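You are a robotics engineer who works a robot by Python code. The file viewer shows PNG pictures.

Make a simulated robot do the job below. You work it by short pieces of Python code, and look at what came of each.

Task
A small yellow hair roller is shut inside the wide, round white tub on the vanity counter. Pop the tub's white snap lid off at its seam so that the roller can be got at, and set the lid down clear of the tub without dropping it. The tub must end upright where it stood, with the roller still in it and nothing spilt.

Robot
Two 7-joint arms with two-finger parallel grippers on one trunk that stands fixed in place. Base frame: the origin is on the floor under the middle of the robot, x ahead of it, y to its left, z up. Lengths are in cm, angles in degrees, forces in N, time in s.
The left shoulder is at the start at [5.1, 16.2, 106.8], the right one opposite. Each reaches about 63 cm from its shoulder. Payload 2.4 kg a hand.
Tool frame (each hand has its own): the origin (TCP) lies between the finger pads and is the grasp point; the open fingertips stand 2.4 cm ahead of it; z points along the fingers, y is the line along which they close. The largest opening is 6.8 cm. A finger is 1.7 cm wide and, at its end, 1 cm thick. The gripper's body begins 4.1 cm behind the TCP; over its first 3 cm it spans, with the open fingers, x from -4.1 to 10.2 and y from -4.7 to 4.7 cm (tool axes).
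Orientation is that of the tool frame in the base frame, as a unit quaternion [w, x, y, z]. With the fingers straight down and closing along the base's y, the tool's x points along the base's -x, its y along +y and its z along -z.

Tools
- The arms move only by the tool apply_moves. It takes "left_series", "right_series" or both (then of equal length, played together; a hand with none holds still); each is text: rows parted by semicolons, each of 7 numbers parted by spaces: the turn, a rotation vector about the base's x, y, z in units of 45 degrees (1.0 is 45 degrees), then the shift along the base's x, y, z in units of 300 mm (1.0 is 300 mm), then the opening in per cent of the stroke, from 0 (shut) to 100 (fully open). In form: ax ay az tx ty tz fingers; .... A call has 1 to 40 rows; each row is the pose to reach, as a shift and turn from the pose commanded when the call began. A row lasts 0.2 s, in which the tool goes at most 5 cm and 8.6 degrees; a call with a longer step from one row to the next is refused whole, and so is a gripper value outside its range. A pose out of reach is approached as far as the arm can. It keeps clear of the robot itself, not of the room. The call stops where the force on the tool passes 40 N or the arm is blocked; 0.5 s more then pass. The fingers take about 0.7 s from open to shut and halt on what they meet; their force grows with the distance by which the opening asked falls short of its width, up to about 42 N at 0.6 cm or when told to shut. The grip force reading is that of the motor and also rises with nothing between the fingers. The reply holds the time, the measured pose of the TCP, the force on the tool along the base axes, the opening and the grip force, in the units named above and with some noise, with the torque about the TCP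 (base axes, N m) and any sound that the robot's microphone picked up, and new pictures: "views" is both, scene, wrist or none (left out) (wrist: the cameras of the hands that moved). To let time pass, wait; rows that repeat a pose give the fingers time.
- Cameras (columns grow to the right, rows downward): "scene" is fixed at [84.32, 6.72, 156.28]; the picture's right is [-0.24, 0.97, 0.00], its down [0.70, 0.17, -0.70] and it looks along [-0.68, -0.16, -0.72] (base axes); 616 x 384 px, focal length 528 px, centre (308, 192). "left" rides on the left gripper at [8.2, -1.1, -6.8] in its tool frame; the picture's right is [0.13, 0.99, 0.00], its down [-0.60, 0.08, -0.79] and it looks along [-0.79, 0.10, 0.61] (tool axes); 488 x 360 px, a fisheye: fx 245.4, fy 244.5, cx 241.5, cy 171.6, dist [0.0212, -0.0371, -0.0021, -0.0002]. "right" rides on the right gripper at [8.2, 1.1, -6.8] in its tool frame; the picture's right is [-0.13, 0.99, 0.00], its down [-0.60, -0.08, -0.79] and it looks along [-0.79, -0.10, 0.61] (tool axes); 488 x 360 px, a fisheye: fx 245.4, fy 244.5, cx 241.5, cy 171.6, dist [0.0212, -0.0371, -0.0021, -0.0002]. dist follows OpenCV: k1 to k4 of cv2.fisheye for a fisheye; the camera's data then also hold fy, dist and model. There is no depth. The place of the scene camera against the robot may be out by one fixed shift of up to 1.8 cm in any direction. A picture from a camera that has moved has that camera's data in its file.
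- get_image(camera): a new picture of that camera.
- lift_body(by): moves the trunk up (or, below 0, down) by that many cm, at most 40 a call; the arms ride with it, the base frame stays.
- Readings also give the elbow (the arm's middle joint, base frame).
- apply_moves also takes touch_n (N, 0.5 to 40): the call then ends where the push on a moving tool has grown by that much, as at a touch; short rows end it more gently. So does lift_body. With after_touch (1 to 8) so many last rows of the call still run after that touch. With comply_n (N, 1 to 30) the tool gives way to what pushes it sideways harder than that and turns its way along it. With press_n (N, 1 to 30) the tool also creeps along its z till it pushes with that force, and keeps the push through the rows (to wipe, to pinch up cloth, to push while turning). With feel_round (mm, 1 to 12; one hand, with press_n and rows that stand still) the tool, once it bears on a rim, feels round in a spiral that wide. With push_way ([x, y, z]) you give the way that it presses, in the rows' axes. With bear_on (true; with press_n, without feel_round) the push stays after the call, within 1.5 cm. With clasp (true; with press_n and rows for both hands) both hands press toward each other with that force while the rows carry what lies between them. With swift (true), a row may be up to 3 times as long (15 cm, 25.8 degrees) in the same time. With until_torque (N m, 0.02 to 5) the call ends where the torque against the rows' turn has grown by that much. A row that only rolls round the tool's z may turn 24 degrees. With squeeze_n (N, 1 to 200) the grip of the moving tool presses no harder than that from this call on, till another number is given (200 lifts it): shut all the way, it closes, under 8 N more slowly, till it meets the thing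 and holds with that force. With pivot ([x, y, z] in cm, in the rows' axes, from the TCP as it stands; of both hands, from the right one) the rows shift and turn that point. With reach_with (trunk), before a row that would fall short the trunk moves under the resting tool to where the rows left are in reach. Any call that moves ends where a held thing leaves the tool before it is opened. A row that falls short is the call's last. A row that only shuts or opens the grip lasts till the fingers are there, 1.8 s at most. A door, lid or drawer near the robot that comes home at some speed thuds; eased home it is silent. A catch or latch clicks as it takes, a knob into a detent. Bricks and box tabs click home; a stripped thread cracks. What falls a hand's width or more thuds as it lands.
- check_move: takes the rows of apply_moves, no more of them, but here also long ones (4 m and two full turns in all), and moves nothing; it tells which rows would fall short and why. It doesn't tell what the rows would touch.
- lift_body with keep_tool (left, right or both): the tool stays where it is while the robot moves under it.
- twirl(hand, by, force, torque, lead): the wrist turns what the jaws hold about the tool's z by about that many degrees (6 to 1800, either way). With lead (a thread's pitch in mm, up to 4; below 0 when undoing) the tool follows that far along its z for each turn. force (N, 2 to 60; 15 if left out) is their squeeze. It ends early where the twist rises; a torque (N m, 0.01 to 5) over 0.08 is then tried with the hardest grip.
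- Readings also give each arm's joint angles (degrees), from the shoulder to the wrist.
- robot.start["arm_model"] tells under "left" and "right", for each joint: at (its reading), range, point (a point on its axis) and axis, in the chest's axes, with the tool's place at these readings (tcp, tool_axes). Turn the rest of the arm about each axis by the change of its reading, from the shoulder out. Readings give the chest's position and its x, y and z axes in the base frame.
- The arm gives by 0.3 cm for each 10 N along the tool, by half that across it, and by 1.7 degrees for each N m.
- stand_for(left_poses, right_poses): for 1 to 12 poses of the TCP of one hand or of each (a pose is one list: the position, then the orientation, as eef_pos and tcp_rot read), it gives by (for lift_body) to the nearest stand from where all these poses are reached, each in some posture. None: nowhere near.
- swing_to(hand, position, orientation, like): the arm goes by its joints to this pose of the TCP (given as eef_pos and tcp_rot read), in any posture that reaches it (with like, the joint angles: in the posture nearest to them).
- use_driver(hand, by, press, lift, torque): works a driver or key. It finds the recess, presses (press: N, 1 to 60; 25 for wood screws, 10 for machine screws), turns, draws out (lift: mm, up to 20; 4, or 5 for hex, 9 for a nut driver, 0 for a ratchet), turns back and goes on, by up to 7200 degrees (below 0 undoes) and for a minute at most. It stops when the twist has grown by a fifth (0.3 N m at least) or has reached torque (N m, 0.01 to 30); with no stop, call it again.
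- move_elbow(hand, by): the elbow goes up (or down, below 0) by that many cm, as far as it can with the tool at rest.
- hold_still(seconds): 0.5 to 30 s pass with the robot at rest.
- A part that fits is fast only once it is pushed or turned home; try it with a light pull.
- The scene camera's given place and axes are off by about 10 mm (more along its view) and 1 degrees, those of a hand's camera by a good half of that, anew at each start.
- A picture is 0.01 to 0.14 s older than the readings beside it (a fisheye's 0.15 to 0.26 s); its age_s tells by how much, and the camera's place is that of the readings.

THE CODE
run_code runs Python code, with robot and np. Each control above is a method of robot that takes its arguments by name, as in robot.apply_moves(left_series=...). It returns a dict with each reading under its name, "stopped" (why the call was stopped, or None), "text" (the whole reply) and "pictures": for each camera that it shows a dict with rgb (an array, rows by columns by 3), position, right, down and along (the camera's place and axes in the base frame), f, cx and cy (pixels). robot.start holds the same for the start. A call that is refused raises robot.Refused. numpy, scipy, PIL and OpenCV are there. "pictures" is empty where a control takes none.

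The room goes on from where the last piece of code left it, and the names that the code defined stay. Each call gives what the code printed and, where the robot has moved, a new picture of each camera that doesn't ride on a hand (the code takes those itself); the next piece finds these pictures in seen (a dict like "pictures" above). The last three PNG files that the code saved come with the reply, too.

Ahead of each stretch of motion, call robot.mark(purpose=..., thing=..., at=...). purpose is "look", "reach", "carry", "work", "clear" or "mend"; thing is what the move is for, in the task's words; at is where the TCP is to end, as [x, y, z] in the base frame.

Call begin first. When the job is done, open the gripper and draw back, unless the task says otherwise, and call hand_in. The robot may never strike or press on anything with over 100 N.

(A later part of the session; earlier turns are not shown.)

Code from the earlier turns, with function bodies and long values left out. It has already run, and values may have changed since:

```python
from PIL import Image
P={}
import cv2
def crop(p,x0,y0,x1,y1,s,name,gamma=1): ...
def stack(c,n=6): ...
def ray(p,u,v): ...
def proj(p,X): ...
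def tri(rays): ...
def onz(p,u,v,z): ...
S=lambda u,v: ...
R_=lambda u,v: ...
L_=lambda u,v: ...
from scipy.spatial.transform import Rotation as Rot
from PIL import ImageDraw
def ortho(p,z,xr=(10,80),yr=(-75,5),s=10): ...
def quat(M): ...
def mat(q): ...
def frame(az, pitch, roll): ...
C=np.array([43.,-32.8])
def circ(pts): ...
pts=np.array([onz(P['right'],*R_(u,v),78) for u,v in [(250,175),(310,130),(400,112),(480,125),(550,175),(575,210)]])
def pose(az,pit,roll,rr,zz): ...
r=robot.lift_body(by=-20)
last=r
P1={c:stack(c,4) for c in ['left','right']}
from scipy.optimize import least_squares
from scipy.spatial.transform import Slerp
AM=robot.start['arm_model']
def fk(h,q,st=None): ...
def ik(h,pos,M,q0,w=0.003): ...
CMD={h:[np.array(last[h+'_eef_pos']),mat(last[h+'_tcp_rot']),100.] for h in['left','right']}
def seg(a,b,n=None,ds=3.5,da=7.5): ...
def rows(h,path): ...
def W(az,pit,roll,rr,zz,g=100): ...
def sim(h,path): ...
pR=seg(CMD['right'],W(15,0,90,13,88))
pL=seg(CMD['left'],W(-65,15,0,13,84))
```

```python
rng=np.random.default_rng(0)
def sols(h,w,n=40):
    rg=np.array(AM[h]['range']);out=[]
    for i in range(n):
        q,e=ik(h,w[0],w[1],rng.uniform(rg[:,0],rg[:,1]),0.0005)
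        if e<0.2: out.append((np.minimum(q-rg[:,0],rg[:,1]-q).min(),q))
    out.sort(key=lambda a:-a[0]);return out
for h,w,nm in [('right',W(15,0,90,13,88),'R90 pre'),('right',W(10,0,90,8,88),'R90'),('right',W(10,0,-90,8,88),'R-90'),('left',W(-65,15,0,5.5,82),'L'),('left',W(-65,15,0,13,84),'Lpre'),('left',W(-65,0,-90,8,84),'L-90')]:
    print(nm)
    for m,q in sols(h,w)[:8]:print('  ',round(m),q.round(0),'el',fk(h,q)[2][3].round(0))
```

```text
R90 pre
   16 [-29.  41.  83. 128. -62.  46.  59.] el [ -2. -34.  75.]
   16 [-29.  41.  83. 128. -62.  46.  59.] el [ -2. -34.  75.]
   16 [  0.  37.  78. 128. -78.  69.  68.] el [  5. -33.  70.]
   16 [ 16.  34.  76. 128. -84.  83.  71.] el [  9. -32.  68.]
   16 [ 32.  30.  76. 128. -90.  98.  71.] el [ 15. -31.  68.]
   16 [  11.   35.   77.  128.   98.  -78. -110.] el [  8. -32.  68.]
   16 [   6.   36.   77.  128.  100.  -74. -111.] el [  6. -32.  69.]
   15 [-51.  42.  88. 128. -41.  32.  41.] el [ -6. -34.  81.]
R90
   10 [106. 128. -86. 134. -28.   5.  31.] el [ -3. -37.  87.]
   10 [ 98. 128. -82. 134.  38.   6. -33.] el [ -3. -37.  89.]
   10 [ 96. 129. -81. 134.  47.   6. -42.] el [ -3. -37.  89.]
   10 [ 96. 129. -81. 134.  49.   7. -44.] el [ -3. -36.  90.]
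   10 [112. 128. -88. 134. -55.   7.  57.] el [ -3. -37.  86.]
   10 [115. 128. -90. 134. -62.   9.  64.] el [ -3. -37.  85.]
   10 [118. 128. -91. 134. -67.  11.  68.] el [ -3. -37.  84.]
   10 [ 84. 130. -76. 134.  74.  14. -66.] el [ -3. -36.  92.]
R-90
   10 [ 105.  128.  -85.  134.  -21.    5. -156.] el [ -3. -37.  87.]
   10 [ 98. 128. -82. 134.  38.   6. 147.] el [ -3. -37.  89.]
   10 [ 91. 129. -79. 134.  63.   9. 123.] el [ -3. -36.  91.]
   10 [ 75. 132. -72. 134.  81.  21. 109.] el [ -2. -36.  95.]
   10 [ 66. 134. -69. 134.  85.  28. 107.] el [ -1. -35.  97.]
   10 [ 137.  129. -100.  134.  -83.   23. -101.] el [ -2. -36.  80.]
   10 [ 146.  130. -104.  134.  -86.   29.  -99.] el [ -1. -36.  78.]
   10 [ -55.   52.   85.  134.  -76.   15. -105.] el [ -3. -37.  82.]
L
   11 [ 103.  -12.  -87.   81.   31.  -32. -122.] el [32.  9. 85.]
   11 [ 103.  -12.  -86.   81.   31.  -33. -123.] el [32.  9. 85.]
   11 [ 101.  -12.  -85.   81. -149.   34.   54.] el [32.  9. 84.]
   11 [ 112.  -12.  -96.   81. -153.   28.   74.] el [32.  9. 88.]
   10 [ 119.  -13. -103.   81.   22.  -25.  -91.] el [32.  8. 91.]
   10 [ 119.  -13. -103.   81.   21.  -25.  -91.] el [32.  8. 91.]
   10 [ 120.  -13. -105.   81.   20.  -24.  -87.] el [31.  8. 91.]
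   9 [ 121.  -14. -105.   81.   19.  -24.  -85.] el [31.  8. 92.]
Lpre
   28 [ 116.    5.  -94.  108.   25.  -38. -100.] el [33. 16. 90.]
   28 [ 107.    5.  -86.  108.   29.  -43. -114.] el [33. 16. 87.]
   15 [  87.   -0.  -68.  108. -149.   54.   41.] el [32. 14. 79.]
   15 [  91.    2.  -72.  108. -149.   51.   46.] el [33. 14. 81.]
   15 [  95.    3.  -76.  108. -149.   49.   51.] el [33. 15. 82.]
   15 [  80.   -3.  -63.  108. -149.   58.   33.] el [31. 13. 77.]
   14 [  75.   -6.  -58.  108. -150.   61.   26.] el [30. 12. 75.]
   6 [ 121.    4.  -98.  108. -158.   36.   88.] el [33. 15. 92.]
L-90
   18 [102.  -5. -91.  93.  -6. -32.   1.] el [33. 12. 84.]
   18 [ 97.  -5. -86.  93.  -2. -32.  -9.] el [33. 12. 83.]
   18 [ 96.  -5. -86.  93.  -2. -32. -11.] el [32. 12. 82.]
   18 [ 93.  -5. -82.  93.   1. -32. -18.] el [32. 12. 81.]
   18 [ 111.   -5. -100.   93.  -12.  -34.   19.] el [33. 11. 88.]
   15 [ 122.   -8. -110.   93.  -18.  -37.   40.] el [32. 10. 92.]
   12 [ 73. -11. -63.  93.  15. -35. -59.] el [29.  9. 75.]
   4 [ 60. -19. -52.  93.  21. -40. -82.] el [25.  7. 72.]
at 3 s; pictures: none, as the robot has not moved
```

```python
def handpts(p,M,g=100):
    o=3.4*g/100
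    L=[[x,s*y,z] for x in(-.85,.85) for s in(-1,1) for y in(o,o+1) for z in(2.4,0,-2,-4)]
    L+=[[x,y,z] for x in(-4.1,0,4,7,10.2) for y in(-4.7,0,4.7) for z in(-4.1,-7.1,-10)]
    return np.array(L)@M.T+p
def clr(X):
    e=(X[:,0]-X[:,1]-59)/2**.5
    dc=np.hypot(np.maximum(-e,0),np.maximum(X[:,2]-78,0))
    dt=np.hypot(np.maximum(np.linalg.norm(X[:,:2]-C,axis=1)-6.1,0),np.maximum(X[:,2]-88.6,0))
    return round(dc.min(),1),round(dt.min(),1)
def jsim(h,q1,n=12):
    q0=np.array(last[h+'_joint angles'])
    for k in range(n+1):
        q=q0+(q1-q0)*k/n;p,M,pts=fk(h,q)
        print(p.round(0),'z',M[:,2].round(1),'el',pts[3].round(0),'wr',pts[5].round(0),clr(handpts(p,M)),clr(pts))
w=W(15,0,90,13,88);qR,e=ik('right',w[0],w[1],np.array([140,135,-90,130,120,-45,-120.]));print(qR.round(0),e);jsim('right',qR)
w=W(-65,15,0,13,84);qL,e=ik('left',w[0],w[1],np.array([116,5,-94,108,25,-38,-100.]));print(qL.round(0),e);jsim('left',qL)
w=W(-65,0,-90,13,84);qL2,e=ik('left',w[0],w[1],np.array([116,5,-94,108,25,-38,0.]));print(qL2.round(0),e);jsim('left',qL2)
```

```text
[ 145.  139.  -96.  128.  122.  -42. -125.] 0.0004813648967870927
[ 25. -24.  87.] z [-0.1  0.  -1. ] el [ 14. -39.  93.] wr [ 27. -24. 103.] (np.float64(7.4), np.float64(8.3)) (np.float64(16.1), np.float64(16.0))
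[ 26. -23.  86.] z [-0.   0.2 -1. ] el [ 13. -39.  92.] wr [ 27. -26. 102.] (np.float64(6.1), np.float64(7.1)) (np.float64(14.3), np.float64(15.0))
[ 27. -22.  86.] z [ 0.   0.3 -0.9] el [ 12. -40.  90.] wr [ 26. -28. 101.] (np.float64(5.3), np.float64(6.5)) (np.float64(12.7), np.float64(14.0))
[ 28. -22.  85.] z [ 0.1  0.4 -0.9] el [ 11. -40.  88.] wr [ 26. -29. 100.] (np.float64(4.8), np.float64(6.1)) (np.float64(11.3), np.float64(13.2))
[ 29. -22.  86.] z [ 0.2  0.6 -0.8] el [ 10. -40.  86.] wr [ 25. -31.  99.] (np.float64(4.2), np.float64(6.0)) (np.float64(10.2), np.float64(12.5))
[ 30. -22.  86.] z [ 0.3  0.6 -0.7] el [  8. -40.  84.] wr [ 25. -33.  98.] (np.float64(3.1), np.float64(5.7)) (np.float64(9.8), np.float64(12.1))
[ 31. -23.  86.] z [ 0.4  0.7 -0.6] el [  7. -40.  83.] wr [ 24. -34.  96.] (np.float64(2.6), np.float64(4.9)) (np.float64(10.0), np.float64(11.9))
[ 31. -25.  87.] z [ 0.5  0.7 -0.5] el [  5. -39.  81.] wr [ 22. -36.  95.] (np.float64(1.8), np.float64(3.7)) (np.float64(9.5), np.float64(12.0))
[ 32. -26.  87.] z [ 0.7  0.7 -0.4] el [  3. -39.  80.] wr [ 21. -37.  93.] (np.float64(0.4), np.float64(2.3)) (np.float64(9.3), np.float64(12.5))
[ 32. -28.  87.] z [ 0.8  0.6 -0.3] el [  2. -38.  79.] wr [ 20. -38.  92.] (np.float64(0.7), np.float64(1.4)) (np.float64(9.6), np.float64(13.3))
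[ 32. -31.  88.] z [ 0.8  0.5 -0.2] el [  0. -37.  78.] wr [ 18. -39.  91.] (np.float64(1.8), np.float64(1.9)) (np.float64(10.5), np.float64(14.6))
[ 31. -33.  88.] z [ 0.9  0.4 -0.1] el [ -2. -35.  77.] wr [ 16. -40.  89.] (np.float64(3.3), np.float64(3.3)) (np.float64(10.8), np.float64(16.1))
[ 30. -36.  88.] z [ 1.   0.3 -0. ] el [ -3. -34.  76.] wr [ 14. -40.  88.] (np.float64(5.3), np.float64(4.5)) (np.float64(10.0), np.float64(18.0))
[ 116.    5.  -94.  108.   25.  -38. -100.] 1.9408759972339594e-05
[32. 23. 91.] z [ 0.  0. -1.] el [ 13.  34. 103.] wr [ 32.  23. 108.] (np.float64(33.5), np.float64(46.1)) (np.float64(43.0), np.float64(48.5))
[34. 28. 90.] z [ 0.2 -0.1 -1. ] el [11. 37. 99.] wr [ 31.  29. 106.] (np.float64(35.2), np.float64(50.8)) (np.float64(43.2), np.float64(48.5))
[35. 32. 87.] z [ 0.3 -0.1 -0.9] el [10. 39. 95.] wr [ 30.  34. 103.] (np.float64(36.1), np.float64(54.1)) (np.float64(43.2), np.float64(48.5))
[37. 33. 84.] z [ 0.4 -0.2 -0.9] el [10. 40. 91.] wr [31. 36. 99.] (np.float64(35.4), np.float64(55.5)) (np.float64(43.2), np.float64(48.5))
[40. 33. 80.] z [ 0.5 -0.2 -0.9] el [12. 40. 87.] wr [33. 36. 95.] (np.float64(33.1), np.float64(54.6)) (np.float64(43.2), np.float64(48.5))
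[44. 30. 78.] z [ 0.5 -0.3 -0.8] el [15. 39. 83.] wr [35. 34. 91.] (np.float64(29.1), np.float64(51.6)) (np.float64(39.0), np.float64(48.5))
[48. 25. 77.] z [ 0.6 -0.3 -0.7] el [18. 38. 81.] wr [38. 30. 89.] (np.float64(22.5), np.float64(46.9)) (np.float64(33.4), np.float64(48.5))
[51. 18. 77.] z [ 0.6 -0.4 -0.6] el [22. 35. 80.] wr [40. 24. 88.] (np.float64(14.6), np.float64(41.1)) (np.float64(27.4), np.float64(48.5))
[52.  9. 79.] z [ 0.7 -0.5 -0.5] el [26. 32. 80.] wr [41. 18. 88.] (np.float64(8.1), np.float64(34.8)) (np.float64(22.0), np.float64(41.6))
[51.  1. 82.] z [ 0.7 -0.6 -0.4] el [29. 28. 82.] wr [40. 10. 89.] (np.float64(5.2), np.float64(25.4)) (np.float64(18.0), np.float64(33.9))
[48. -8. 84.] z [ 0.6 -0.7 -0.3] el [32. 24. 84.] wr [38.  4. 90.] (np.float64(1.6), np.float64(15.1)) (np.float64(15.8), np.float64(26.6))
[ 44. -15.  85.] z [ 0.5 -0.8 -0.3] el [33. 20. 87.] wr [35. -2. 90.] (np.float64(3.6), np.float64(6.9)) (np.float64(14.6), np.float64(20.8))
[ 38. -21.  84.] z [ 0.4 -0.9 -0.3] el [33. 16. 90.] wr [31. -6. 88.] (np.float64(4.6), np.float64(4.9)) (np.float64(13.7), np.float64(17.6))
[101.   6. -91. 110.  -5. -39.  -1.] 0.0015542890655240397
[32. 23. 91.] z [ 0.  0. -1.] el [ 13.  34. 103.] wr [ 32.  23. 108.] (np.float64(33.5), np.float64(46.1)) (np.float64(43.0), np.float64(48.5))
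[34. 29. 89.] z [ 0.2 -0.  -1. ] el [11. 37. 99.] wr [ 31.  29. 106.] (np.float64(35.0), np.float64(51.5)) (np.float64(43.2), np.float64(48.5))
[36. 33. 86.] z [ 0.3 -0.  -1. ] el [11. 39. 95.] wr [ 31.  34. 102.] (np.float64(35.8), np.float64(55.4)) (np.float64(43.2), np.float64(48.5))
[38. 35. 82.] z [ 0.4 -0.  -0.9] el [11. 40. 91.] wr [32. 36. 98.] (np.float64(35.4), np.float64(57.6)) (np.float64(43.2), np.float64(48.5))
[41. 35. 78.] z [ 0.5 -0.1 -0.9] el [12. 40. 87.] wr [33. 36. 93.] (np.float64(33.4), np.float64(57.5)) (np.float64(43.2), np.float64(48.5))
[44. 33. 75.] z [ 0.5 -0.1 -0.8] el [14. 39. 83.] wr [35. 34. 89.] (np.float64(29.4), np.float64(55.2)) (np.float64(39.2), np.float64(48.5))
[48. 28. 73.] z [ 0.6 -0.1 -0.8] el [17. 38. 80.] wr [37. 30. 86.] (np.float64(23.7), np.float64(50.5)) (np.float64(34.0), np.float64(48.5))
[51. 22. 73.] z [ 0.7 -0.2 -0.7] el [21. 36. 78.] wr [39. 25. 84.] (np.float64(17.0), np.float64(43.8)) (np.float64(28.0), np.float64(48.5))
[53. 13. 75.] z [ 0.8 -0.3 -0.5] el [24. 32. 77.] wr [40. 18. 84.] (np.float64(10.2), np.float64(35.8)) (np.float64(22.0), np.float64(43.3))
[54.  4. 78.] z [ 0.8 -0.4 -0.4] el [28. 29. 78.] wr [40. 11. 84.] (np.float64(4.2), np.float64(27.3)) (np.float64(17.0), np.float64(35.5))
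[51. -5. 81.] z [ 0.8 -0.6 -0.2] el [31. 25. 79.] wr [38.  4. 84.] (np.float64(0.0), np.float64(18.7)) (np.float64(13.8), np.float64(27.9))
[ 45. -14.  83.] z [ 0.6 -0.8 -0.1] el [32. 20. 81.] wr [35. -1. 85.] (np.float64(0.8), np.float64(9.7)) (np.float64(12.5), np.float64(21.5))
[ 38. -21.  84.] z [ 0.4 -0.9 -0. ] el [33. 16. 84.] wr [30. -6. 84.] (np.float64(1.5), np.float64(4.5)) (np.float64(12.3), np.float64(18.0))
at 3 s; pictures: none, as the robot has not moved
```

```python
def clr(X):
    e=(X[:,0]-X[:,1]-59)/2**.5
    dc=np.hypot(np.maximum(-e,0),np.maximum(X[:,2]-78,0))
    dt=np.hypot(np.maximum(np.linalg.norm(X[:,:2]-C,axis=1)-6.1,0),np.maximum(X[:,2]-88.6,0))
    return round(float(dc.min()),1),round(float(dt.min()),1)
wR0=W(15,8,90,14.5,92);qR,e=ik('right',wR0[0],wR0[1],np.array([140,130,-90,130,115,-45,-115.]));print(qR.round(0),e);jsim('right',qR)
```

```text
[ 140.  131.  -79.  125.  121.  -54. -111.] 0.0006529985784371057
[ 25. -24.  87.] z [-0.1  0.  -1. ] el [ 14. -39.  93.] wr [ 27. -24. 103.] (7.4, 8.3) (16.1, 16.0)
[ 26. -23.  86.] z [-0.   0.1 -1. ] el [ 13. -39.  92.] wr [ 27. -25. 103.] (6.3, 7.2) (14.5, 15.3)
[ 27. -23.  86.] z [ 0.   0.3 -1. ] el [ 12. -40.  90.] wr [ 26. -27. 102.] (5.8, 6.5) (13.1, 14.6)
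[ 28. -22.  86.] z [ 0.1  0.4 -0.9] el [ 11. -40.  89.] wr [ 26. -29. 101.] (5.5, 6.2) (11.8, 14.0)
[ 29. -23.  87.] z [ 0.2  0.5 -0.8] el [ 10. -40.  87.] wr [ 25. -31. 101.] (5.6, 6.2) (10.9, 13.6)
[ 29. -23.  87.] z [ 0.3  0.6 -0.8] el [  9. -40.  86.] wr [ 24. -33. 100.] (5.3, 6.0) (10.3, 13.4)
[ 30. -24.  88.] z [ 0.4  0.6 -0.7] el [  7. -40.  84.] wr [ 23. -34.  99.] (5.0, 4.9) (10.3, 13.4)
[ 31. -26.  88.] z [ 0.5  0.6 -0.6] el [  6. -40.  83.] wr [ 22. -36.  98.] (4.1, 3.5) (10.8, 13.7)
[ 31. -27.  89.] z [ 0.6  0.6 -0.5] el [  4. -39.  82.] wr [ 20. -37.  97.] (3.4, 2.5) (11.1, 14.4)
[ 31. -29.  90.] z [ 0.7  0.5 -0.4] el [  2. -39.  81.] wr [ 19. -38.  96.] (4.0, 3.1) (11.2, 15.3)
[ 31. -32.  91.] z [ 0.8  0.5 -0.3] el [  1. -38.  80.] wr [ 17. -39.  96.] (5.3, 4.4) (11.7, 16.6)
[ 30. -34.  91.] z [ 0.9  0.4 -0.2] el [ -1. -37.  80.] wr [ 15. -40.  95.] (7.3, 5.4) (12.7, 18.2)
[ 29. -37.  92.] z [ 1.   0.3 -0.1] el [ -3. -36.  79.] wr [ 13. -41.  94.] (9.3, 6.5) (14.0, 20.0)
at 3 s; pictures: none, as the robot has not moved
```

```python
def jpath(h,qs,wend,g=None):
    # qs: list of joint vectors -> tool path, model error blended out
    F=[fk(h,q) for q in qs];n=len(qs)-1
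    d0=CMD[h][0]-F[0][0];d1=wend[0]-F[-1][0]
    return [[F[k][0]+d0+(d1-d0)*k/n,F[k][1],CMD[h][2]+(wend[2]-CMD[h][2])*k/n] for k in range(1,n)]+[wend]
def bez(ctrl,n):
    out=[]
    for t in np.linspace(0,1,n+1):
        c=[np.array(x,float) for x in ctrl]
        while len(c)>1:c=[a+(b-a)*t for a,b in zip(c,c[1:])]
        out.append(c[0])
    return out
wR1=W(15,0,90,13,88,60)
q0=np.array(last['right_joint angles']);q1,e=ik('right',wR1[0],wR1[1],np.array([140,135,-90,130,120,-45,-120.]))
qa=q0+(q1-q0)/3+np.array([-6,0,14,-2,0,-6,0]);qb=q0+(q1-q0)*2/3+np.array([-6,-2,22,-4,0,-10,0])
qs=bez([q0,qa,qb,q1],26);pR=jpath('right',qs,wR1)
for q,w in zip(qs[1:],pR):print(q.round(0),w[0].round(1),clr(handpts(w[0],w[1],w[2])))
print(robot.check_move(right_series=rows('right',pR))['text'])
def steps(h,path):
    A=[CMD[h]]+path
    return max(np.linalg.norm(b[0]-a[0]) for a,b in zip(A,A[1:])),max(np.degrees(Rot.from_matrix(b[1]@a[1].T).magnitude()) for a,b in zip(A,A[1:]))
print(steps('right',pR))
```

```text
[ 167.   78. -108.  127.  132. -113.   51.] [ 25.8 -23.3  86.6] (6.7, 7.4)
[ 166.   80. -106.  126.  132. -111.   44.] [ 26.2 -23.1  86.6] (6.4, 6.9)
[ 164.   83. -104.  126.  131. -109.   37.] [ 26.5 -22.9  86.6] (6.2, 6.6)
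[ 163.   85. -102.  126.  131. -107.   30.] [ 26.9 -22.9  86.6] (6.2, 6.4)
[ 161.   88. -100.  126.  131. -105.   23.] [ 27.2 -22.9  86.8] (6.1, 6.3)
[ 160.   90.  -98.  126.  130. -102.   16.] [ 27.6 -22.9  86.9] (6.1, 6.3)
[ 159.   92.  -97.  126.  130. -100.    9.] [ 27.9 -23.   87.1] (6.2, 6.4)
[158.  95. -95. 126. 129. -98.   2.] [ 28.3 -23.3  87.4] (6.5, 6.6)
[157.  97. -94. 125. 129. -95.  -5.] [ 28.6 -23.5  87.6] (6.5, 6.8)
[155.  99. -92. 125. 129. -93. -12.] [ 28.9 -23.9  87.9] (6.3, 6.6)
[154. 102. -91. 125. 128. -90. -19.] [ 29.2 -24.3  88.2] (6.2, 6.2)
[153. 104. -90. 125. 128. -87. -26.] [ 29.5 -24.8  88.5] (5.9, 5.7)
[153. 106. -89. 125. 127. -85. -33.] [ 29.8 -25.3  88.8] (5.7, 5.1)
[152. 109. -89. 125. 127. -82. -40.] [ 30.  -25.9  89. ] (4.8, 4.5)
[151. 111. -88. 125. 127. -79. -47.] [ 30.2 -26.6  89.2] (4.0, 4.0)
[150. 114. -88. 125. 126. -76. -54.] [ 30.4 -27.3  89.4] (3.7, 3.6)
[149. 116. -88. 126. 126. -73. -62.] [ 30.6 -28.1  89.6] (3.6, 3.4)
[149. 118. -88. 126. 125. -70. -69.] [ 30.7 -28.9  89.7] (3.7, 3.4)
[148. 121. -88. 126. 125. -67. -76.] [ 30.8 -29.7  89.8] (3.8, 3.5)
[148. 123. -88. 126. 125. -64. -83.] [ 30.9 -30.6  89.8] (4.0, 3.6)
[147. 126. -89. 126. 124. -60. -90.] [ 30.9 -31.5  89.7] (4.3, 3.6)
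[147. 128. -90. 127. 124. -57. -97.] [ 30.9 -32.5  89.6] (4.5, 3.7)
[ 146.  131.  -91.  127.  123.  -53. -104.] [ 30.8 -33.4  89.3] (4.8, 3.9)
[ 146.  133.  -92.  127.  123.  -50. -111.] [ 30.7 -34.3  89. ] (5.0, 4.0)
[ 146.  136.  -94.  128.  123.  -46. -118.] [ 30.6 -35.3  88.5] (5.2, 4.2)
[ 145.  139.  -96.  128.  122.  -42. -125.] [ 30.4 -36.2  88. ] (5.3, 4.5)
every row is in reach
(np.float64(1.0663278998692423), np.float64(7.850271998833204))
at 3 s; pictures: scene
```

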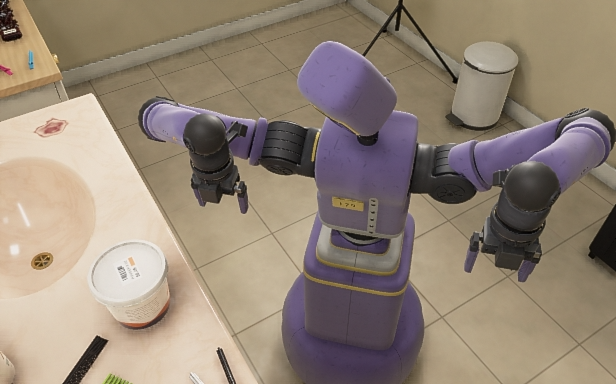

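```python
def go(left=None,right=None,quiet=False,**kw):
    global last
    a={}
    if left:a['left_series']=rows('left',left)
    if right:a['right_series']=rows('right',right)
    r=robot.apply_moves(**a,**kw);last={**last,**r}
    for h,p in(('left',left),('right',right)):
        if p:
            if r['stopped'] or 'press_n' in kw or 'comply_n' in kw or np.linalg.norm(np.array(r[h+'_eef_pos'])-p[-1][0])>1.2:
                CMD[h]=[np.array(r[h+'_eef_pos']),mat(r[h+'_tcp_rot']),p[-1][2]]
            else:CMD[h]=[p[-1][0].copy(),p[-1][1].copy(),p[-1][2]]
    if not quiet:print(r['text'])
    return r
def look(c,name=None,gamma=1.5,n=4):
    p=stack(c,n);a=((p['rgb']/255.)**gamma*255).astype(np.uint8)
    Image.fromarray(a).resize((a.shape[1]*2,a.shape[0]*2),Image.LANCZOS).save(name or c+'.png');return p
robot.mark(purpose="reach",thing="white snap lid",at=[float(v) for v in wR1[0]])
r=go(right=pR)
R2=look('right')
```

```text
t: 9.3
left_eef_pos: [32.52, 23.19, 91.16]
left_tcp_rot: [-0.001, 0.0, 1.0, 0.001]
left_force: [0.3, 0.4, 0.8]
left_torque: [-0.01, -0.01, 0.01]
left_opening: 6.81
left_finger_force: 0.0
left_joint angles: [9.9, 129.7, 34.8, 105.1, 134.9, -99.1, 34.0]
left_elbow: [13.25, 33.52, 102.76]
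right_eef_pos: [30.34, -36.09, 87.89]
right_tcp_rot: [-0.56, 0.561, -0.431, 0.431]
right_force: [-1.2, 0.3, 0.2]
right_torque: [-0.02, 0.02, 0.0]
right_opening: 4.0
right_finger_force: 0.1
right_joint angles: [150.8, 140.0, -96.1, 128.6, 118.6, -46.6, -122.0]
right_elbow: [-3.01, -33.61, 74.5]
right joints allow a turn about the tool's z of: [330.0, -50.0]
trunk travel left (down, up): [-8.3, 76.6]
chest position: [7.56, -0.11, 87.1]
chest axes: [[0.9555, 0.0002, -0.295], [0.0, 1.0, 0.0006], [0.295, -0.0006, 0.9555]]
at 9 s; pictures: scene, right.png
```

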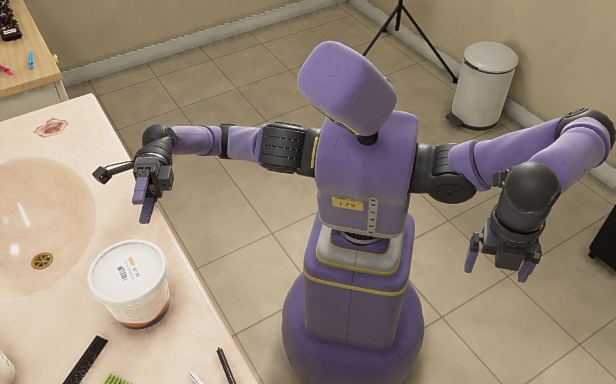

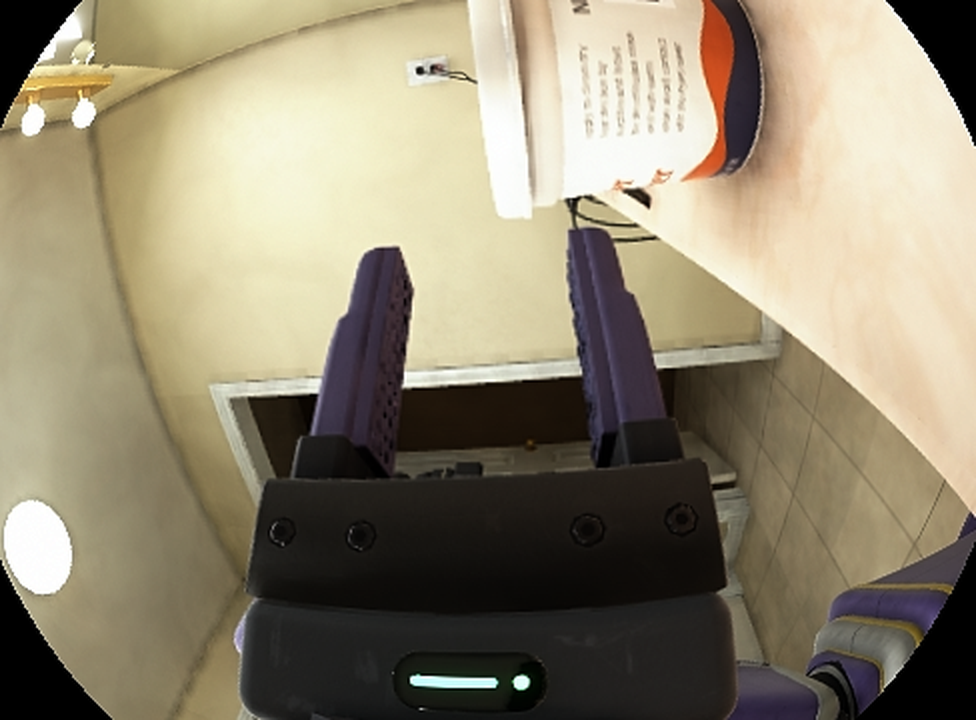

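```python
R2=stack('right',8)
crop(R2,220,0,390,130,7,'a.png',2.5)
def profile(p,c,name,rr=(-9,9),zr=(76,92),s=60,gamma=2.5,axis=None):
    v=np.r_[c-p['position'][:2],0];v/=np.linalg.norm(v);u=np.array([v[1],-v[0],0]) if axis is None else np.array(axis)
    a=np.arange(rr[0],rr[1],1/s);z=np.arange(zr[1],zr[0],-1/s);A,Z=np.meshgrid(a,z)
    X=np.r_[c,0]+A.reshape(-1,1)*u+Z.reshape(-1,1)*[0,0,1]
    uv=proj(p,X).astype(np.float32)
    im=cv2.remap(p['rgb'],uv[:,0].reshape(A.shape),uv[:,1].reshape(A.shape),cv2.INTER_CUBIC)
    im=Image.fromarray(((im/255.)**gamma*255).astype(np.uint8));d=ImageDraw.Draw(im)
    for x in range(rr[0],rr[1]):
        d.text(((x-rr[0])*s+2,2),str(x),fill=(255,0,0))
        for zz in range(zr[0],zr[1]):
            px,py=(x-rr[0])*s,(zr[1]-zz)*s;d.line([(px-3,py),(px+3,py)],fill=(0,120,255));d.line([(px,py-3),(px,py+3)],fill=(0,120,255))
    for zz in range(zr[0],zr[1]):d.text((2,(zr[1]-zz)*s-12),str(zz),fill=(255,0,0))
    im.save(name)
profile(R2,C,'b.png')
print(R2['position'])
S2=stack('scene',6);crop(S2,70,120,250,340,5,'c.png',1.5)
```

```text
[ 25.79 -45.83  86.84]
at 9 s; pictures: a.png, b.png, c.png
```

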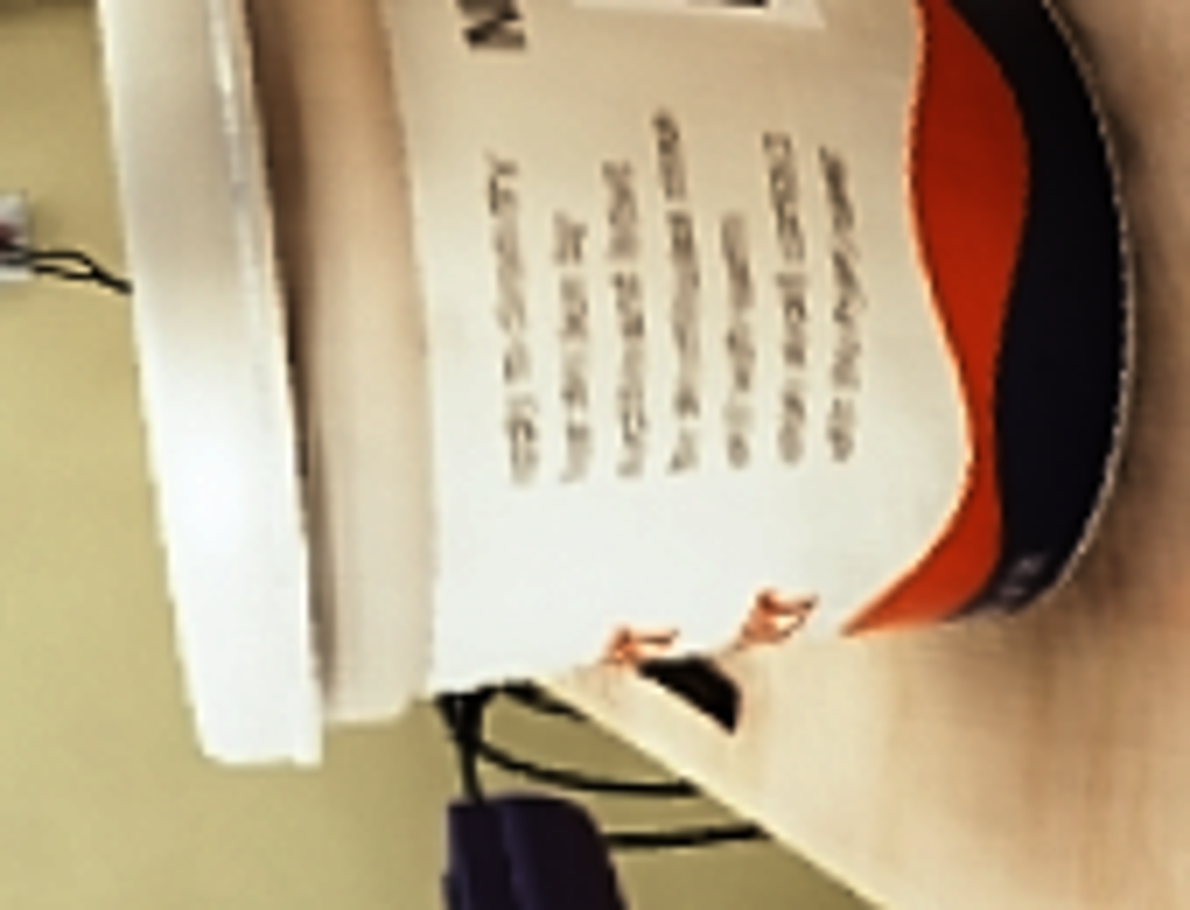

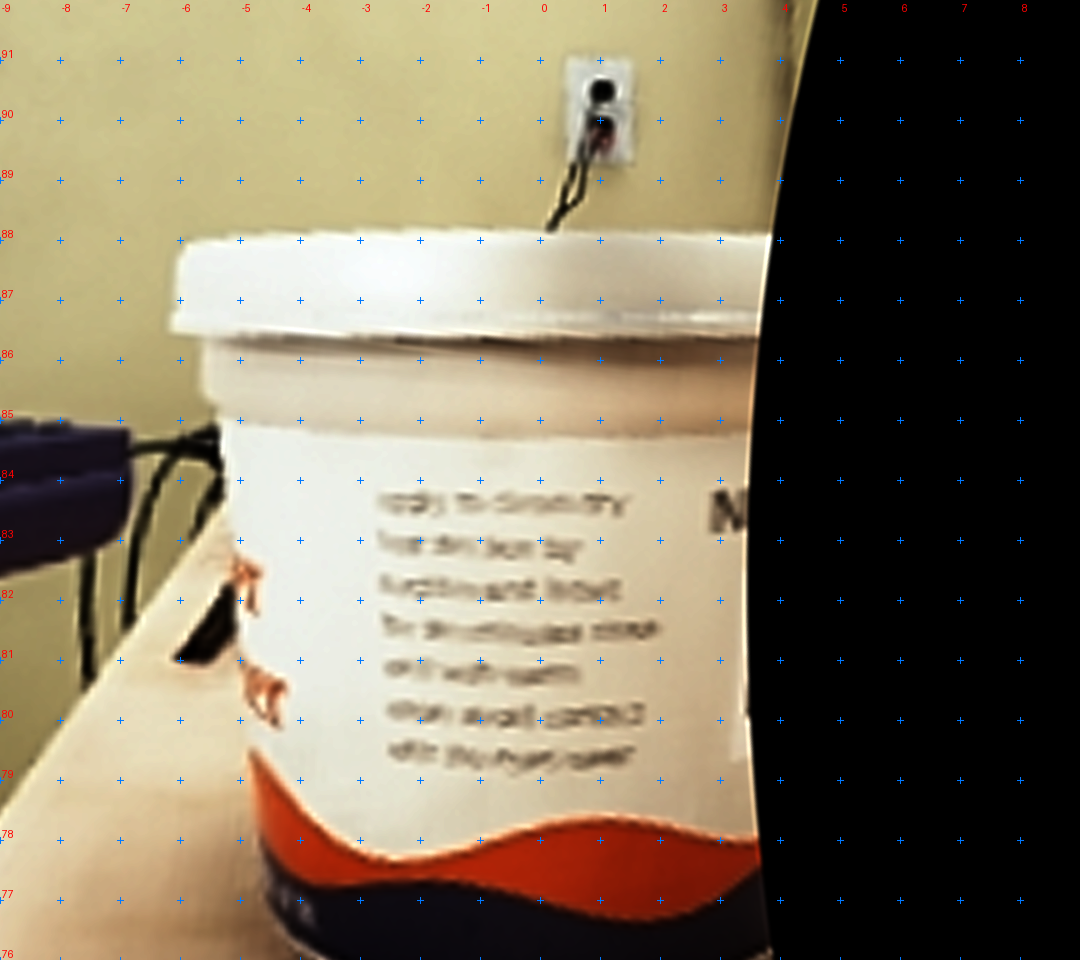

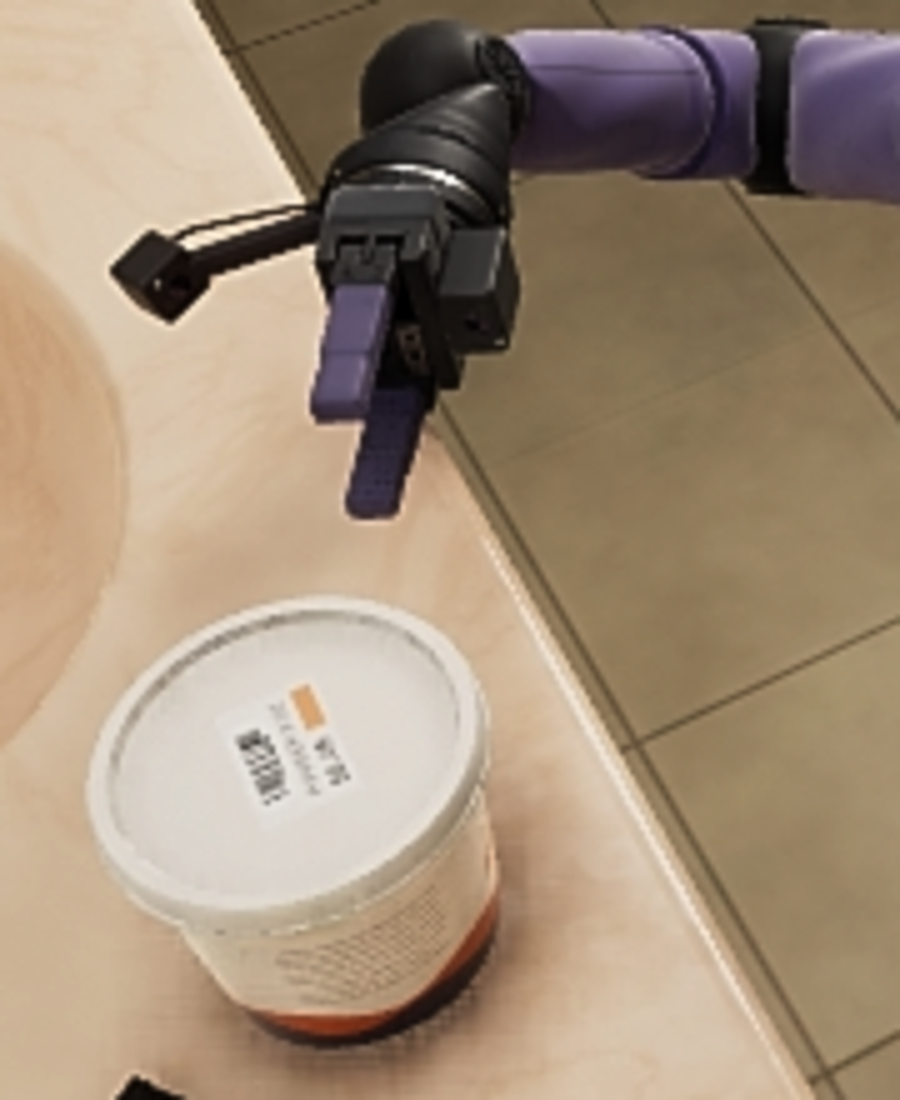

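```python
C=np.array([43.0,-32.6])
for az in(-42,-46,-50,-55):
    w=W(az,0,0,6.3,83.5);q,e=ik('left',w[0],w[1],np.array([110,-15,-94,85,25,-38,-100.]));print('L',az,q.round(0),round(e,2))
for az in(-10,-5,0,5):
  for rr in(8,10):
    w=W(az,0,90,rr,87.2);q,e=ik('right',w[0],w[1],np.array(last['right_joint angles']));print('R',az,rr,q.round(0),round(e,2))
for wL0 in [W(-48,5,0,14,86),W(-50,15,0,14,88)]:
  for like in([116,-5,-94,108,25,-30,-100.],[125,-5,-105,108,-10,-20,-60.]):
    qL,e=ik('left',wL0[0],wL0[1],np.array(like));print(qL.round(0),e);jsim('left',qL,16)
```

```text
L -42 [105. -23. -96.  85.  -4. -66. -84.] 0.0
L -46 [103. -19. -95.  87.  -5. -60. -86.] 0.0
L -50 [102. -16. -93.  88.  -6. -54. -88.] 0.0
L -55 [ 99. -13. -91.  89.  -7. -46. -91.] 0.0
R -10 8 [ 165.  129. -122.  144.   39.  -46.  -56.] 3.56
R -10 10 [ 149.  130. -110.  144.   44.  -37.  -55.] 4.84
R -5 8 [ 167.  134. -119.  144.   52.  -46.  -69.] 2.07
R -5 10 [ 153.  135. -109.  144.   58.  -37.  -69.] 3.1
R 0 8 [ 170.  138. -118.  144.   62.  -48.  -78.] 0.44
R 0 10 [ 159.  139. -109.  144.   70.  -42.  -82.] 1.25
R 5 8 [ 164.  136. -114.  140.   74.  -42.  -87.] 0.01
R 5 10 [ 158.  140. -107.  142.   81.  -40.  -91.] 0.0
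[114.  -8. -92. 114.   9. -74. -86.] 0.0018360275926057252
[32. 23. 91.] z [ 0.  0. -1.] el [ 13.  34. 103.] wr [ 32.  23. 108.] (33.5, 45.9) (43.0, 48.4)
[33. 27. 90.] z [ 0.1 -0.  -1. ] el [ 12.  36. 100.] wr [ 31.  28. 107.] (35.5, 50.0) (43.3, 48.4)
[33. 31. 88.] z [ 0.2 -0.1 -1. ] el [11. 38. 97.] wr [ 31.  32. 104.] (36.9, 53.2) (43.3, 48.4)
[34. 33. 85.] z [ 0.2 -0.1 -1. ] el [10. 39. 93.] wr [ 31.  34. 101.] (37.5, 55.0) (43.3, 48.4)
[36. 34. 82.] z [ 0.3 -0.1 -1. ] el [11. 40. 90.] wr [31. 36. 98.] (37.0, 55.6) (43.3, 48.4)
[37. 33. 79.] z [ 0.3 -0.1 -0.9] el [12. 40. 86.] wr [32. 36. 94.] (35.2, 54.7) (43.3, 48.4)
[40. 31. 76.] z [ 0.3 -0.2 -0.9] el [14. 39. 83.] wr [34. 34. 91.] (32.5, 52.4) (40.4, 48.4)
[42. 28. 74.] z [ 0.4 -0.2 -0.9] el [17. 38. 81.] wr [36. 31. 89.] (29.3, 49.1) (36.4, 48.4)
[45. 24. 73.] z [ 0.4 -0.2 -0.9] el [20. 36. 79.] wr [38. 27. 88.] (23.8, 45.0) (31.9, 48.4)
[47. 18. 74.] z [ 0.5 -0.2 -0.8] el [23. 34. 78.] wr [39. 22. 88.] (17.6, 40.4) (27.3, 47.3)
[49. 12. 75.] z [ 0.6 -0.3 -0.8] el [26. 31. 78.] wr [39. 17. 88.] (11.6, 35.7) (23.0, 41.7)
[50.  6. 77.] z [ 0.6 -0.3 -0.7] el [29. 28. 79.] wr [39. 11. 89.] (6.3, 29.3) (19.6, 35.8)
[49. -0. 80.] z [ 0.7 -0.3 -0.6] el [31. 25. 80.] wr [37.  5. 90.] (3.8, 22.1) (17.3, 30.0)
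[47. -7. 82.] z [ 0.8 -0.4 -0.5] el [32. 21. 82.] wr [34.  0. 90.] (3.6, 15.9) (16.2, 24.8)
[ 44. -13.  84.] z [ 0.8 -0.5 -0.3] el [33. 17. 85.] wr [31. -4. 90.] (2.8, 9.0) (15.9, 20.8)
[ 39. -18.  86.] z [ 0.8 -0.6 -0.2] el [33. 14. 87.] wr [27. -8. 89.] (5.0, 4.7) (15.9, 18.8)
[ 34. -22.  86.] z [ 0.7 -0.7 -0.1] el [32. 10. 89.] wr [ 23. -10.  87.] (6.9, 5.9) (16.0, 19.0)
[ 135.  -11. -104.  114.   14.  -70.  -63.] 0.0020179440227006138
[32. 23. 91.] z [ 0.  0. -1.] el [ 13.  34. 103.] wr [ 32.  23. 108.] (33.5, 45.9) (43.0, 48.4)
[33. 27. 90.] z [ 0.1 -0.  -1. ] el [ 11.  36. 100.] wr [ 31.  28. 107.] (35.6, 50.3) (43.3, 48.4)
[33. 31. 88.] z [ 0.2 -0.1 -1. ] el [10. 38. 97.] wr [ 30.  32. 104.] (36.9, 53.3) (43.3, 48.4)
[34. 33. 85.] z [ 0.3 -0.1 -1. ] el [10. 39. 93.] wr [ 30.  35. 101.] (37.1, 55.1) (43.3, 48.4)
[36. 33. 83.] z [ 0.3 -0.2 -0.9] el [11. 40. 89.] wr [31. 36. 98.] (36.1, 55.3) (43.3, 48.4)
[38. 32. 80.] z [ 0.4 -0.2 -0.9] el [12. 40. 86.] wr [32. 35. 95.] (33.9, 54.0) (43.3, 48.4)
[41. 30. 78.] z [ 0.4 -0.2 -0.9] el [15. 39. 83.] wr [34. 33. 93.] (30.6, 51.3) (39.9, 48.4)
[44. 26. 77.] z [ 0.4 -0.3 -0.9] el [18. 38. 82.] wr [36. 30. 91.] (26.5, 47.3) (35.5, 48.4)
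[46. 21. 77.] z [ 0.5 -0.3 -0.8] el [21. 36. 81.] wr [38. 25. 91.] (21.3, 42.5) (30.9, 48.4)
[48. 15. 79.] z [ 0.6 -0.3 -0.8] el [25. 33. 81.] wr [39. 20. 91.] (15.0, 37.3) (26.5, 44.9)
[49.  9. 81.] z [ 0.6 -0.3 -0.7] el [28. 30. 82.] wr [39. 14. 92.] (9.9, 32.0) (23.0, 39.0)
[49.  3. 83.] z [ 0.7 -0.3 -0.6] el [30. 27. 84.] wr [38.  8. 93.] (7.9, 26.8) (20.7, 33.0)
[48. -4. 85.] z [ 0.8 -0.4 -0.5] el [32. 24. 86.] wr [35.  3. 94.] (5.8, 19.6) (19.4, 27.6)
[ 45. -10.  87.] z [ 0.8 -0.5 -0.4] el [33. 20. 89.] wr [32. -2. 94.] (5.0, 13.3) (18.7, 23.1)
[ 42. -15.  88.] z [ 0.8 -0.5 -0.3] el [33. 16. 92.] wr [28. -6. 92.] (5.9, 7.1) (17.9, 20.1)
[ 38. -19.  88.] z [ 0.7 -0.6 -0.2] el [31. 13. 95.] wr [25. -8. 90.] (6.8, 4.6) (17.0, 18.8)
[ 34. -22.  86.] z [ 0.7 -0.7 -0.1] el [30.  9. 97.] wr [ 23. -10.  87.] (6.9, 5.9) (16.0, 19.0)
[126.  -6. -89. 112.  31. -66. -89.] 0.001366723193420956
[32. 23. 91.] z [ 0.  0. -1.] el [ 13.  34. 103.] wr [ 32.  23. 108.] (33.5, 45.9) (43.0, 48.4)
[33. 27. 90.] z [ 0.1 -0.1 -1. ] el [ 11.  36. 100.] wr [ 31.  28. 107.] (35.4, 49.7) (43.3, 48.4)
[33. 30. 89.] z [ 0.2 -0.1 -1. ] el [10. 38. 97.] wr [ 30.  32. 105.] (36.6, 52.5) (43.3, 48.4)
[34. 32. 86.] z [ 0.3 -0.2 -1. ] el [10. 39. 94.] wr [ 30.  34. 102.] (36.8, 54.1) (43.3, 48.4)
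[36. 32. 84.] z [ 0.3 -0.2 -0.9] el [11. 40. 90.] wr [30. 36. 99.] (36.0, 54.5) (43.3, 48.4)
[38. 32. 82.] z [ 0.4 -0.3 -0.9] el [12. 40. 87.] wr [32. 36. 96.] (34.2, 53.6) (43.3, 48.4)
[40. 30. 80.] z [ 0.4 -0.3 -0.9] el [14. 40. 84.] wr [33. 35. 94.] (31.4, 51.5) (41.3, 48.4)
[43. 26. 79.] z [ 0.5 -0.3 -0.8] el [17. 38. 82.] wr [35. 32. 92.] (27.7, 48.3) (37.4, 48.4)
[46. 22. 79.] z [ 0.5 -0.4 -0.8] el [20. 37. 81.] wr [37. 28. 92.] (21.9, 44.3) (33.1, 48.4)
[48. 17. 80.] z [ 0.5 -0.4 -0.7] el [23. 35. 80.] wr [39. 23. 92.] (16.1, 39.8) (28.9, 47.7)
[49. 11. 81.] z [ 0.6 -0.4 -0.7] el [26. 32. 81.] wr [39. 18. 93.] (11.4, 35.0) (25.2, 42.2)
[49.  5. 83.] z [ 0.6 -0.5 -0.6] el [29. 29. 82.] wr [39. 13. 94.] (9.0, 29.0) (22.5, 36.4)
[48. -2. 85.] z [ 0.6 -0.5 -0.6] el [31. 26. 84.] wr [37.  7. 95.] (7.4, 22.2) (21.0, 30.8)
[46. -8. 87.] z [ 0.7 -0.6 -0.5] el [32. 22. 87.] wr [34.  2. 95.] (6.1, 14.7) (20.2, 25.8)
[ 42. -13.  89.] z [ 0.7 -0.6 -0.4] el [33. 18. 89.] wr [31. -3. 95.] (6.6, 8.6) (19.8, 21.9)
[ 38. -18.  89.] z [ 0.7 -0.7 -0.3] el [32. 15. 92.] wr [27. -7. 94.] (7.9, 5.4) (19.1, 19.5)
[ 34. -22.  88.] z [ 0.6 -0.7 -0.3] el [31. 11. 94.] wr [ 24. -10.  92.] (8.6, 5.9) (18.2, 18.8)
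[ 150.   -8. -104.  112.   33.  -52.  -63.] 0.0022091094213432063
[32. 23. 91.] z [ 0.  0. -1.] el [ 13.  34. 103.] wr [ 32.  23. 108.] (33.5, 45.9) (43.0, 48.4)
[33. 27. 91.] z [ 0.1 -0.1 -1. ] el [ 11.  36. 100.] wr [ 31.  28. 107.] (35.4, 49.8) (43.3, 48.4)
[33. 30. 89.] z [ 0.2 -0.1 -1. ] el [10. 38. 97.] wr [ 29.  32. 105.] (36.4, 52.5) (43.3, 48.4)
[35. 32. 87.] z [ 0.3 -0.2 -0.9] el [10. 39. 93.] wr [ 29.  35. 103.] (36.3, 53.9) (43.3, 48.4)
[37. 32. 85.] z [ 0.4 -0.2 -0.9] el [10. 40. 90.] wr [ 30.  36. 100.] (34.9, 53.9) (43.3, 48.4)
[39. 31. 83.] z [ 0.5 -0.3 -0.8] el [12. 40. 87.] wr [31. 36. 97.] (32.3, 52.4) (43.3, 48.4)
[42. 28. 83.] z [ 0.5 -0.4 -0.8] el [15. 39. 84.] wr [33. 34. 95.] (28.7, 49.6) (40.8, 48.4)
[45. 24. 83.] z [ 0.6 -0.4 -0.7] el [18. 38. 83.] wr [36. 31. 95.] (24.4, 45.7) (36.7, 48.4)
[47. 19. 84.] z [ 0.6 -0.4 -0.7] el [22. 36. 83.] wr [37. 26. 95.] (19.8, 41.0) (32.5, 48.4)
[49. 13. 86.] z [ 0.6 -0.5 -0.6] el [25. 34. 83.] wr [38. 21. 96.] (15.6, 35.8) (28.9, 45.1)
[49.  7. 88.] z [ 0.7 -0.5 -0.5] el [28. 31. 85.] wr [38. 15. 97.] (12.6, 30.4) (26.4, 39.4)
[48.  0. 90.] z [ 0.7 -0.6 -0.5] el [30. 28. 88.] wr [37. 10. 98.] (10.7, 24.9) (24.9, 33.8)
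[46. -6. 92.] z [ 0.7 -0.6 -0.4] el [31. 25. 91.] wr [34.  4. 99.] (10.1, 18.9) (24.0, 28.7)
[ 43. -11.  93.] z [ 0.7 -0.6 -0.4] el [31. 21. 94.] wr [31. -1. 99.] (10.1, 12.9) (23.2, 24.6)
[ 39. -16.  92.] z [ 0.7 -0.7 -0.3] el [31. 17. 97.] wr [28. -5. 97.] (10.0, 8.4) (22.0, 21.6)
[ 36. -20.  91.] z [ 0.6 -0.7 -0.3] el [ 29.  14. 100.] wr [26. -8. 95.] (9.5, 5.9) (20.3, 19.7)
[ 34. -22.  88.] z [ 0.6 -0.7 -0.3] el [ 27.  10. 102.] wr [ 24. -10.  92.] (8.6, 5.9) (18.2, 18.8)
at 9 s; pictures: none, as the robot has not moved
```

```python
from scipy.optimize import linprog
def cap(sep,h,mu,squeeze=True,mut=0.3,Fmax=25):
    rw=4.5+0.1*h;al=np.arcsin(3.4/rw)
    def cone(p,n,m,k=12):
        n=n/np.linalg.norm(n);a=np.cross(n,[0.01,0.02,1] if abs(n[2])<.9 else[1,0,0]);a/=np.linalg.norm(a);b=np.cross(n,a)
        return [np.r_[f,np.cross(p,f)] for f in[n+m*(a*np.cos(t)+b*np.sin(t)) for t in(np.arange(k)*2*np.pi/k+np.pi/2)]]
    e=lambda t:np.array([np.cos(t),np.sin(t),0]);Z=np.array([0,0,1.])
    Lc=sum([cone(e(s*al)*rw+Z*h,-e(s*al)+0.1*Z,mu,12 if squeeze else 2) for s in(1,-1)],[])
    Tc=sum([cone(e(t)*4.4,Z,mut,8) for t in np.arange(12)*np.pi/6],[])
    s=np.radians(sep)
    lo=sum([cone(e(s+d)*r_+Z*8.5,Z,mu) for d in(-.12,.12) for r_ in(5.7,5.9)],[])
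    up=sum([cone(e(s+d)*r_+Z*9.9,-Z,mu) for d in(-.12,.12) for r_ in(5.6,5.8)],[])
    n=[len(Lc),len(Tc),len(lo),len(up)];i=np.cumsum([0]+n);G=np.array(Lc+Tc+lo+up).T
    Aeq=np.vstack([G,np.r_[np.zeros(i[2]),np.ones(n[2]+n[3])]]);beq=np.r_[0,0,0.7,0,0,0,84]
    Aub=[];bub=[]
    for t in np.arange(8)*np.pi/4:Aub.append(np.r_[e(t)@G[:3,:i[1]],np.zeros(i[4]-i[1])]);bub.append(Fmax)
    Aub.append(np.r_[np.ones(i[1]),np.zeros(i[4]-i[1])]);bub.append(70)
    best=(0,)
    for ph in range(-40,100,15):
        d=e(np.radians(ph));H=-d*5.5+Z*9.3;ax=np.cross(d,Z)
        c=np.zeros(i[4]);c[i[2]:]=(G[3:,i[2]:].T-np.cross(H,G[:3,i[2]:].T))@ax
        res=linprog(-c,A_ub=Aub,b_ub=bub,A_eq=Aeq,b_eq=beq)
        if res.success and -res.fun/11.3>best[0]:best=(round(-res.fun/11.3,1),ph,(G[:3,i[2]:]@res.x[i[2]:]).round(0))
    return best
for mu in(0.5,0.8,1.1):
    for sep in(0,52):
        for h in(2,6.3):print(mu,sep,h,cap(sep,h,mu),cap(sep,h,mu,False))
```

```text
0.5 0 2 (10.3, 35, array([7., 6., 5.])) (9.3, 35, array([7., 5., 5.]))
0.5 0 6.3 (14.3, 20, array([19.,  7., 11.])) (13.2, 5, array([19.,  4., 10.]))
0.5 52 2 (10.8, 20, array([9., 2., 6.])) (10.1, 20, array([9., 3., 5.]))
0.5 52 6.3 (11.0, 35, array([14.,  9.,  8.])) (10.6, 35, array([13.,  9.,  7.]))
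0.8 0 2 (28.7, 5, array([16.,  1., 24.])) (18.1, 35, array([12.,  7., 12.]))
0.8 0 6.3 (30.8, 20, array([26., 10., 25.])) (25.8, 20, array([26.,  8., 21.]))
0.8 52 2 (26.1, 35, array([14.,  8., 20.])) (19.4, 20, array([13.,  6., 13.]))
0.8 52 6.3 (26.3, 35, array([24., 11., 21.])) (23.6, 35, array([21., 14., 18.]))
1.1 0 2 (63.3, -10, array([25., -8., 59.])) (31.2, 5, array([19.,  1., 25.]))
1.1 0 6.3 (50.4, 20, array([27., 10., 45.])) (33.7, 20, array([26., 10., 26.]))
1.1 52 2 (52.6, 35, array([15., 19., 48.])) (29.0, 20, array([16.,  8., 22.]))
1.1 52 6.3 (46.7, 35, array([23., 12., 42.])) (31.9, 35, array([24., 13., 25.]))
at 9 s; pictures: none, as the robot has not moved
```

```python
wL0=W(-48,20,0,13,86);qL,e=ik('left',wL0[0],wL0[1],np.array([140,-7,-98,112,32,-58,-74.]));print(qL.round(0),e)
q0=np.array(last['left_joint angles'])
cl=np.array([clr(handpts(*fk('left',q0+(qL-q0)*t)[:2])) for t in np.linspace(0,1,41)]).min(0);print(cl)
w=W(-48,20,0,5.5,81.1);print(ik('left',w[0],w[1],qL))
assert cl.min()>3
robot.mark(purpose="reach",thing="white tub",at=[float(v) for v in wL0[0]])
r=robot.swing_to(hand='left',position=[float(v) for v in wL0[0]],orientation=quat(wL0[1]),like=[float(v) for v in qL]);print(r['text']);last={**last,**r}
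CMD['left']=[wL0[0].copy(),wL0[1].copy(),100]
L3=look('left');R3=look('right')
```

```text
[140. -11. -99. 107.  39. -57. -76.] 0.0004483771431863453
[6.4 3.9]
(array([ 125.93705513,  -23.        , -105.21979607,   80.34420157,
         32.5547078 ,  -46.44543112,  -83.22514817]), np.float64(0.002411474401496923))
t: 14.0
left_eef_pos: [34.26, -22.93, 85.85]
left_tcp_rot: [0.233, 0.749, -0.332, 0.524]
left_force: [-0.2, -1.0, 0.5]
left_torque: [0.01, 0.02, 0.0]
left_opening: 6.81
left_finger_force: 0.1
left_joint angles: [139.4, -10.3, -97.5, 108.1, 38.8, -58.7, -76.8]
left_elbow: [28.87, 9.13, 98.5]
right_eef_pos: [30.33, -36.11, 87.9]
right_tcp_rot: [-0.561, 0.561, -0.431, 0.43]
right_force: [-0.9, -0.6, 0.4]
right_torque: [0.0, 0.02, -0.01]
right_opening: 4.0
right_finger_force: 0.1
right_joint angles: [150.5, 139.9, -95.5, 129.2, 118.6, -46.4, -121.3]
right_elbow: [-3.01, -33.61, 74.5]
trunk travel left (down, up): [-8.3, 76.6]
chest position: [7.61, -0.29, 86.96]
chest axes: [[0.955, 0.0009, -0.2966], [0.0, 1.0, 0.003], [0.2966, -0.0028, 0.955]]
at 14 s; pictures: scene, left.png, right.png
```

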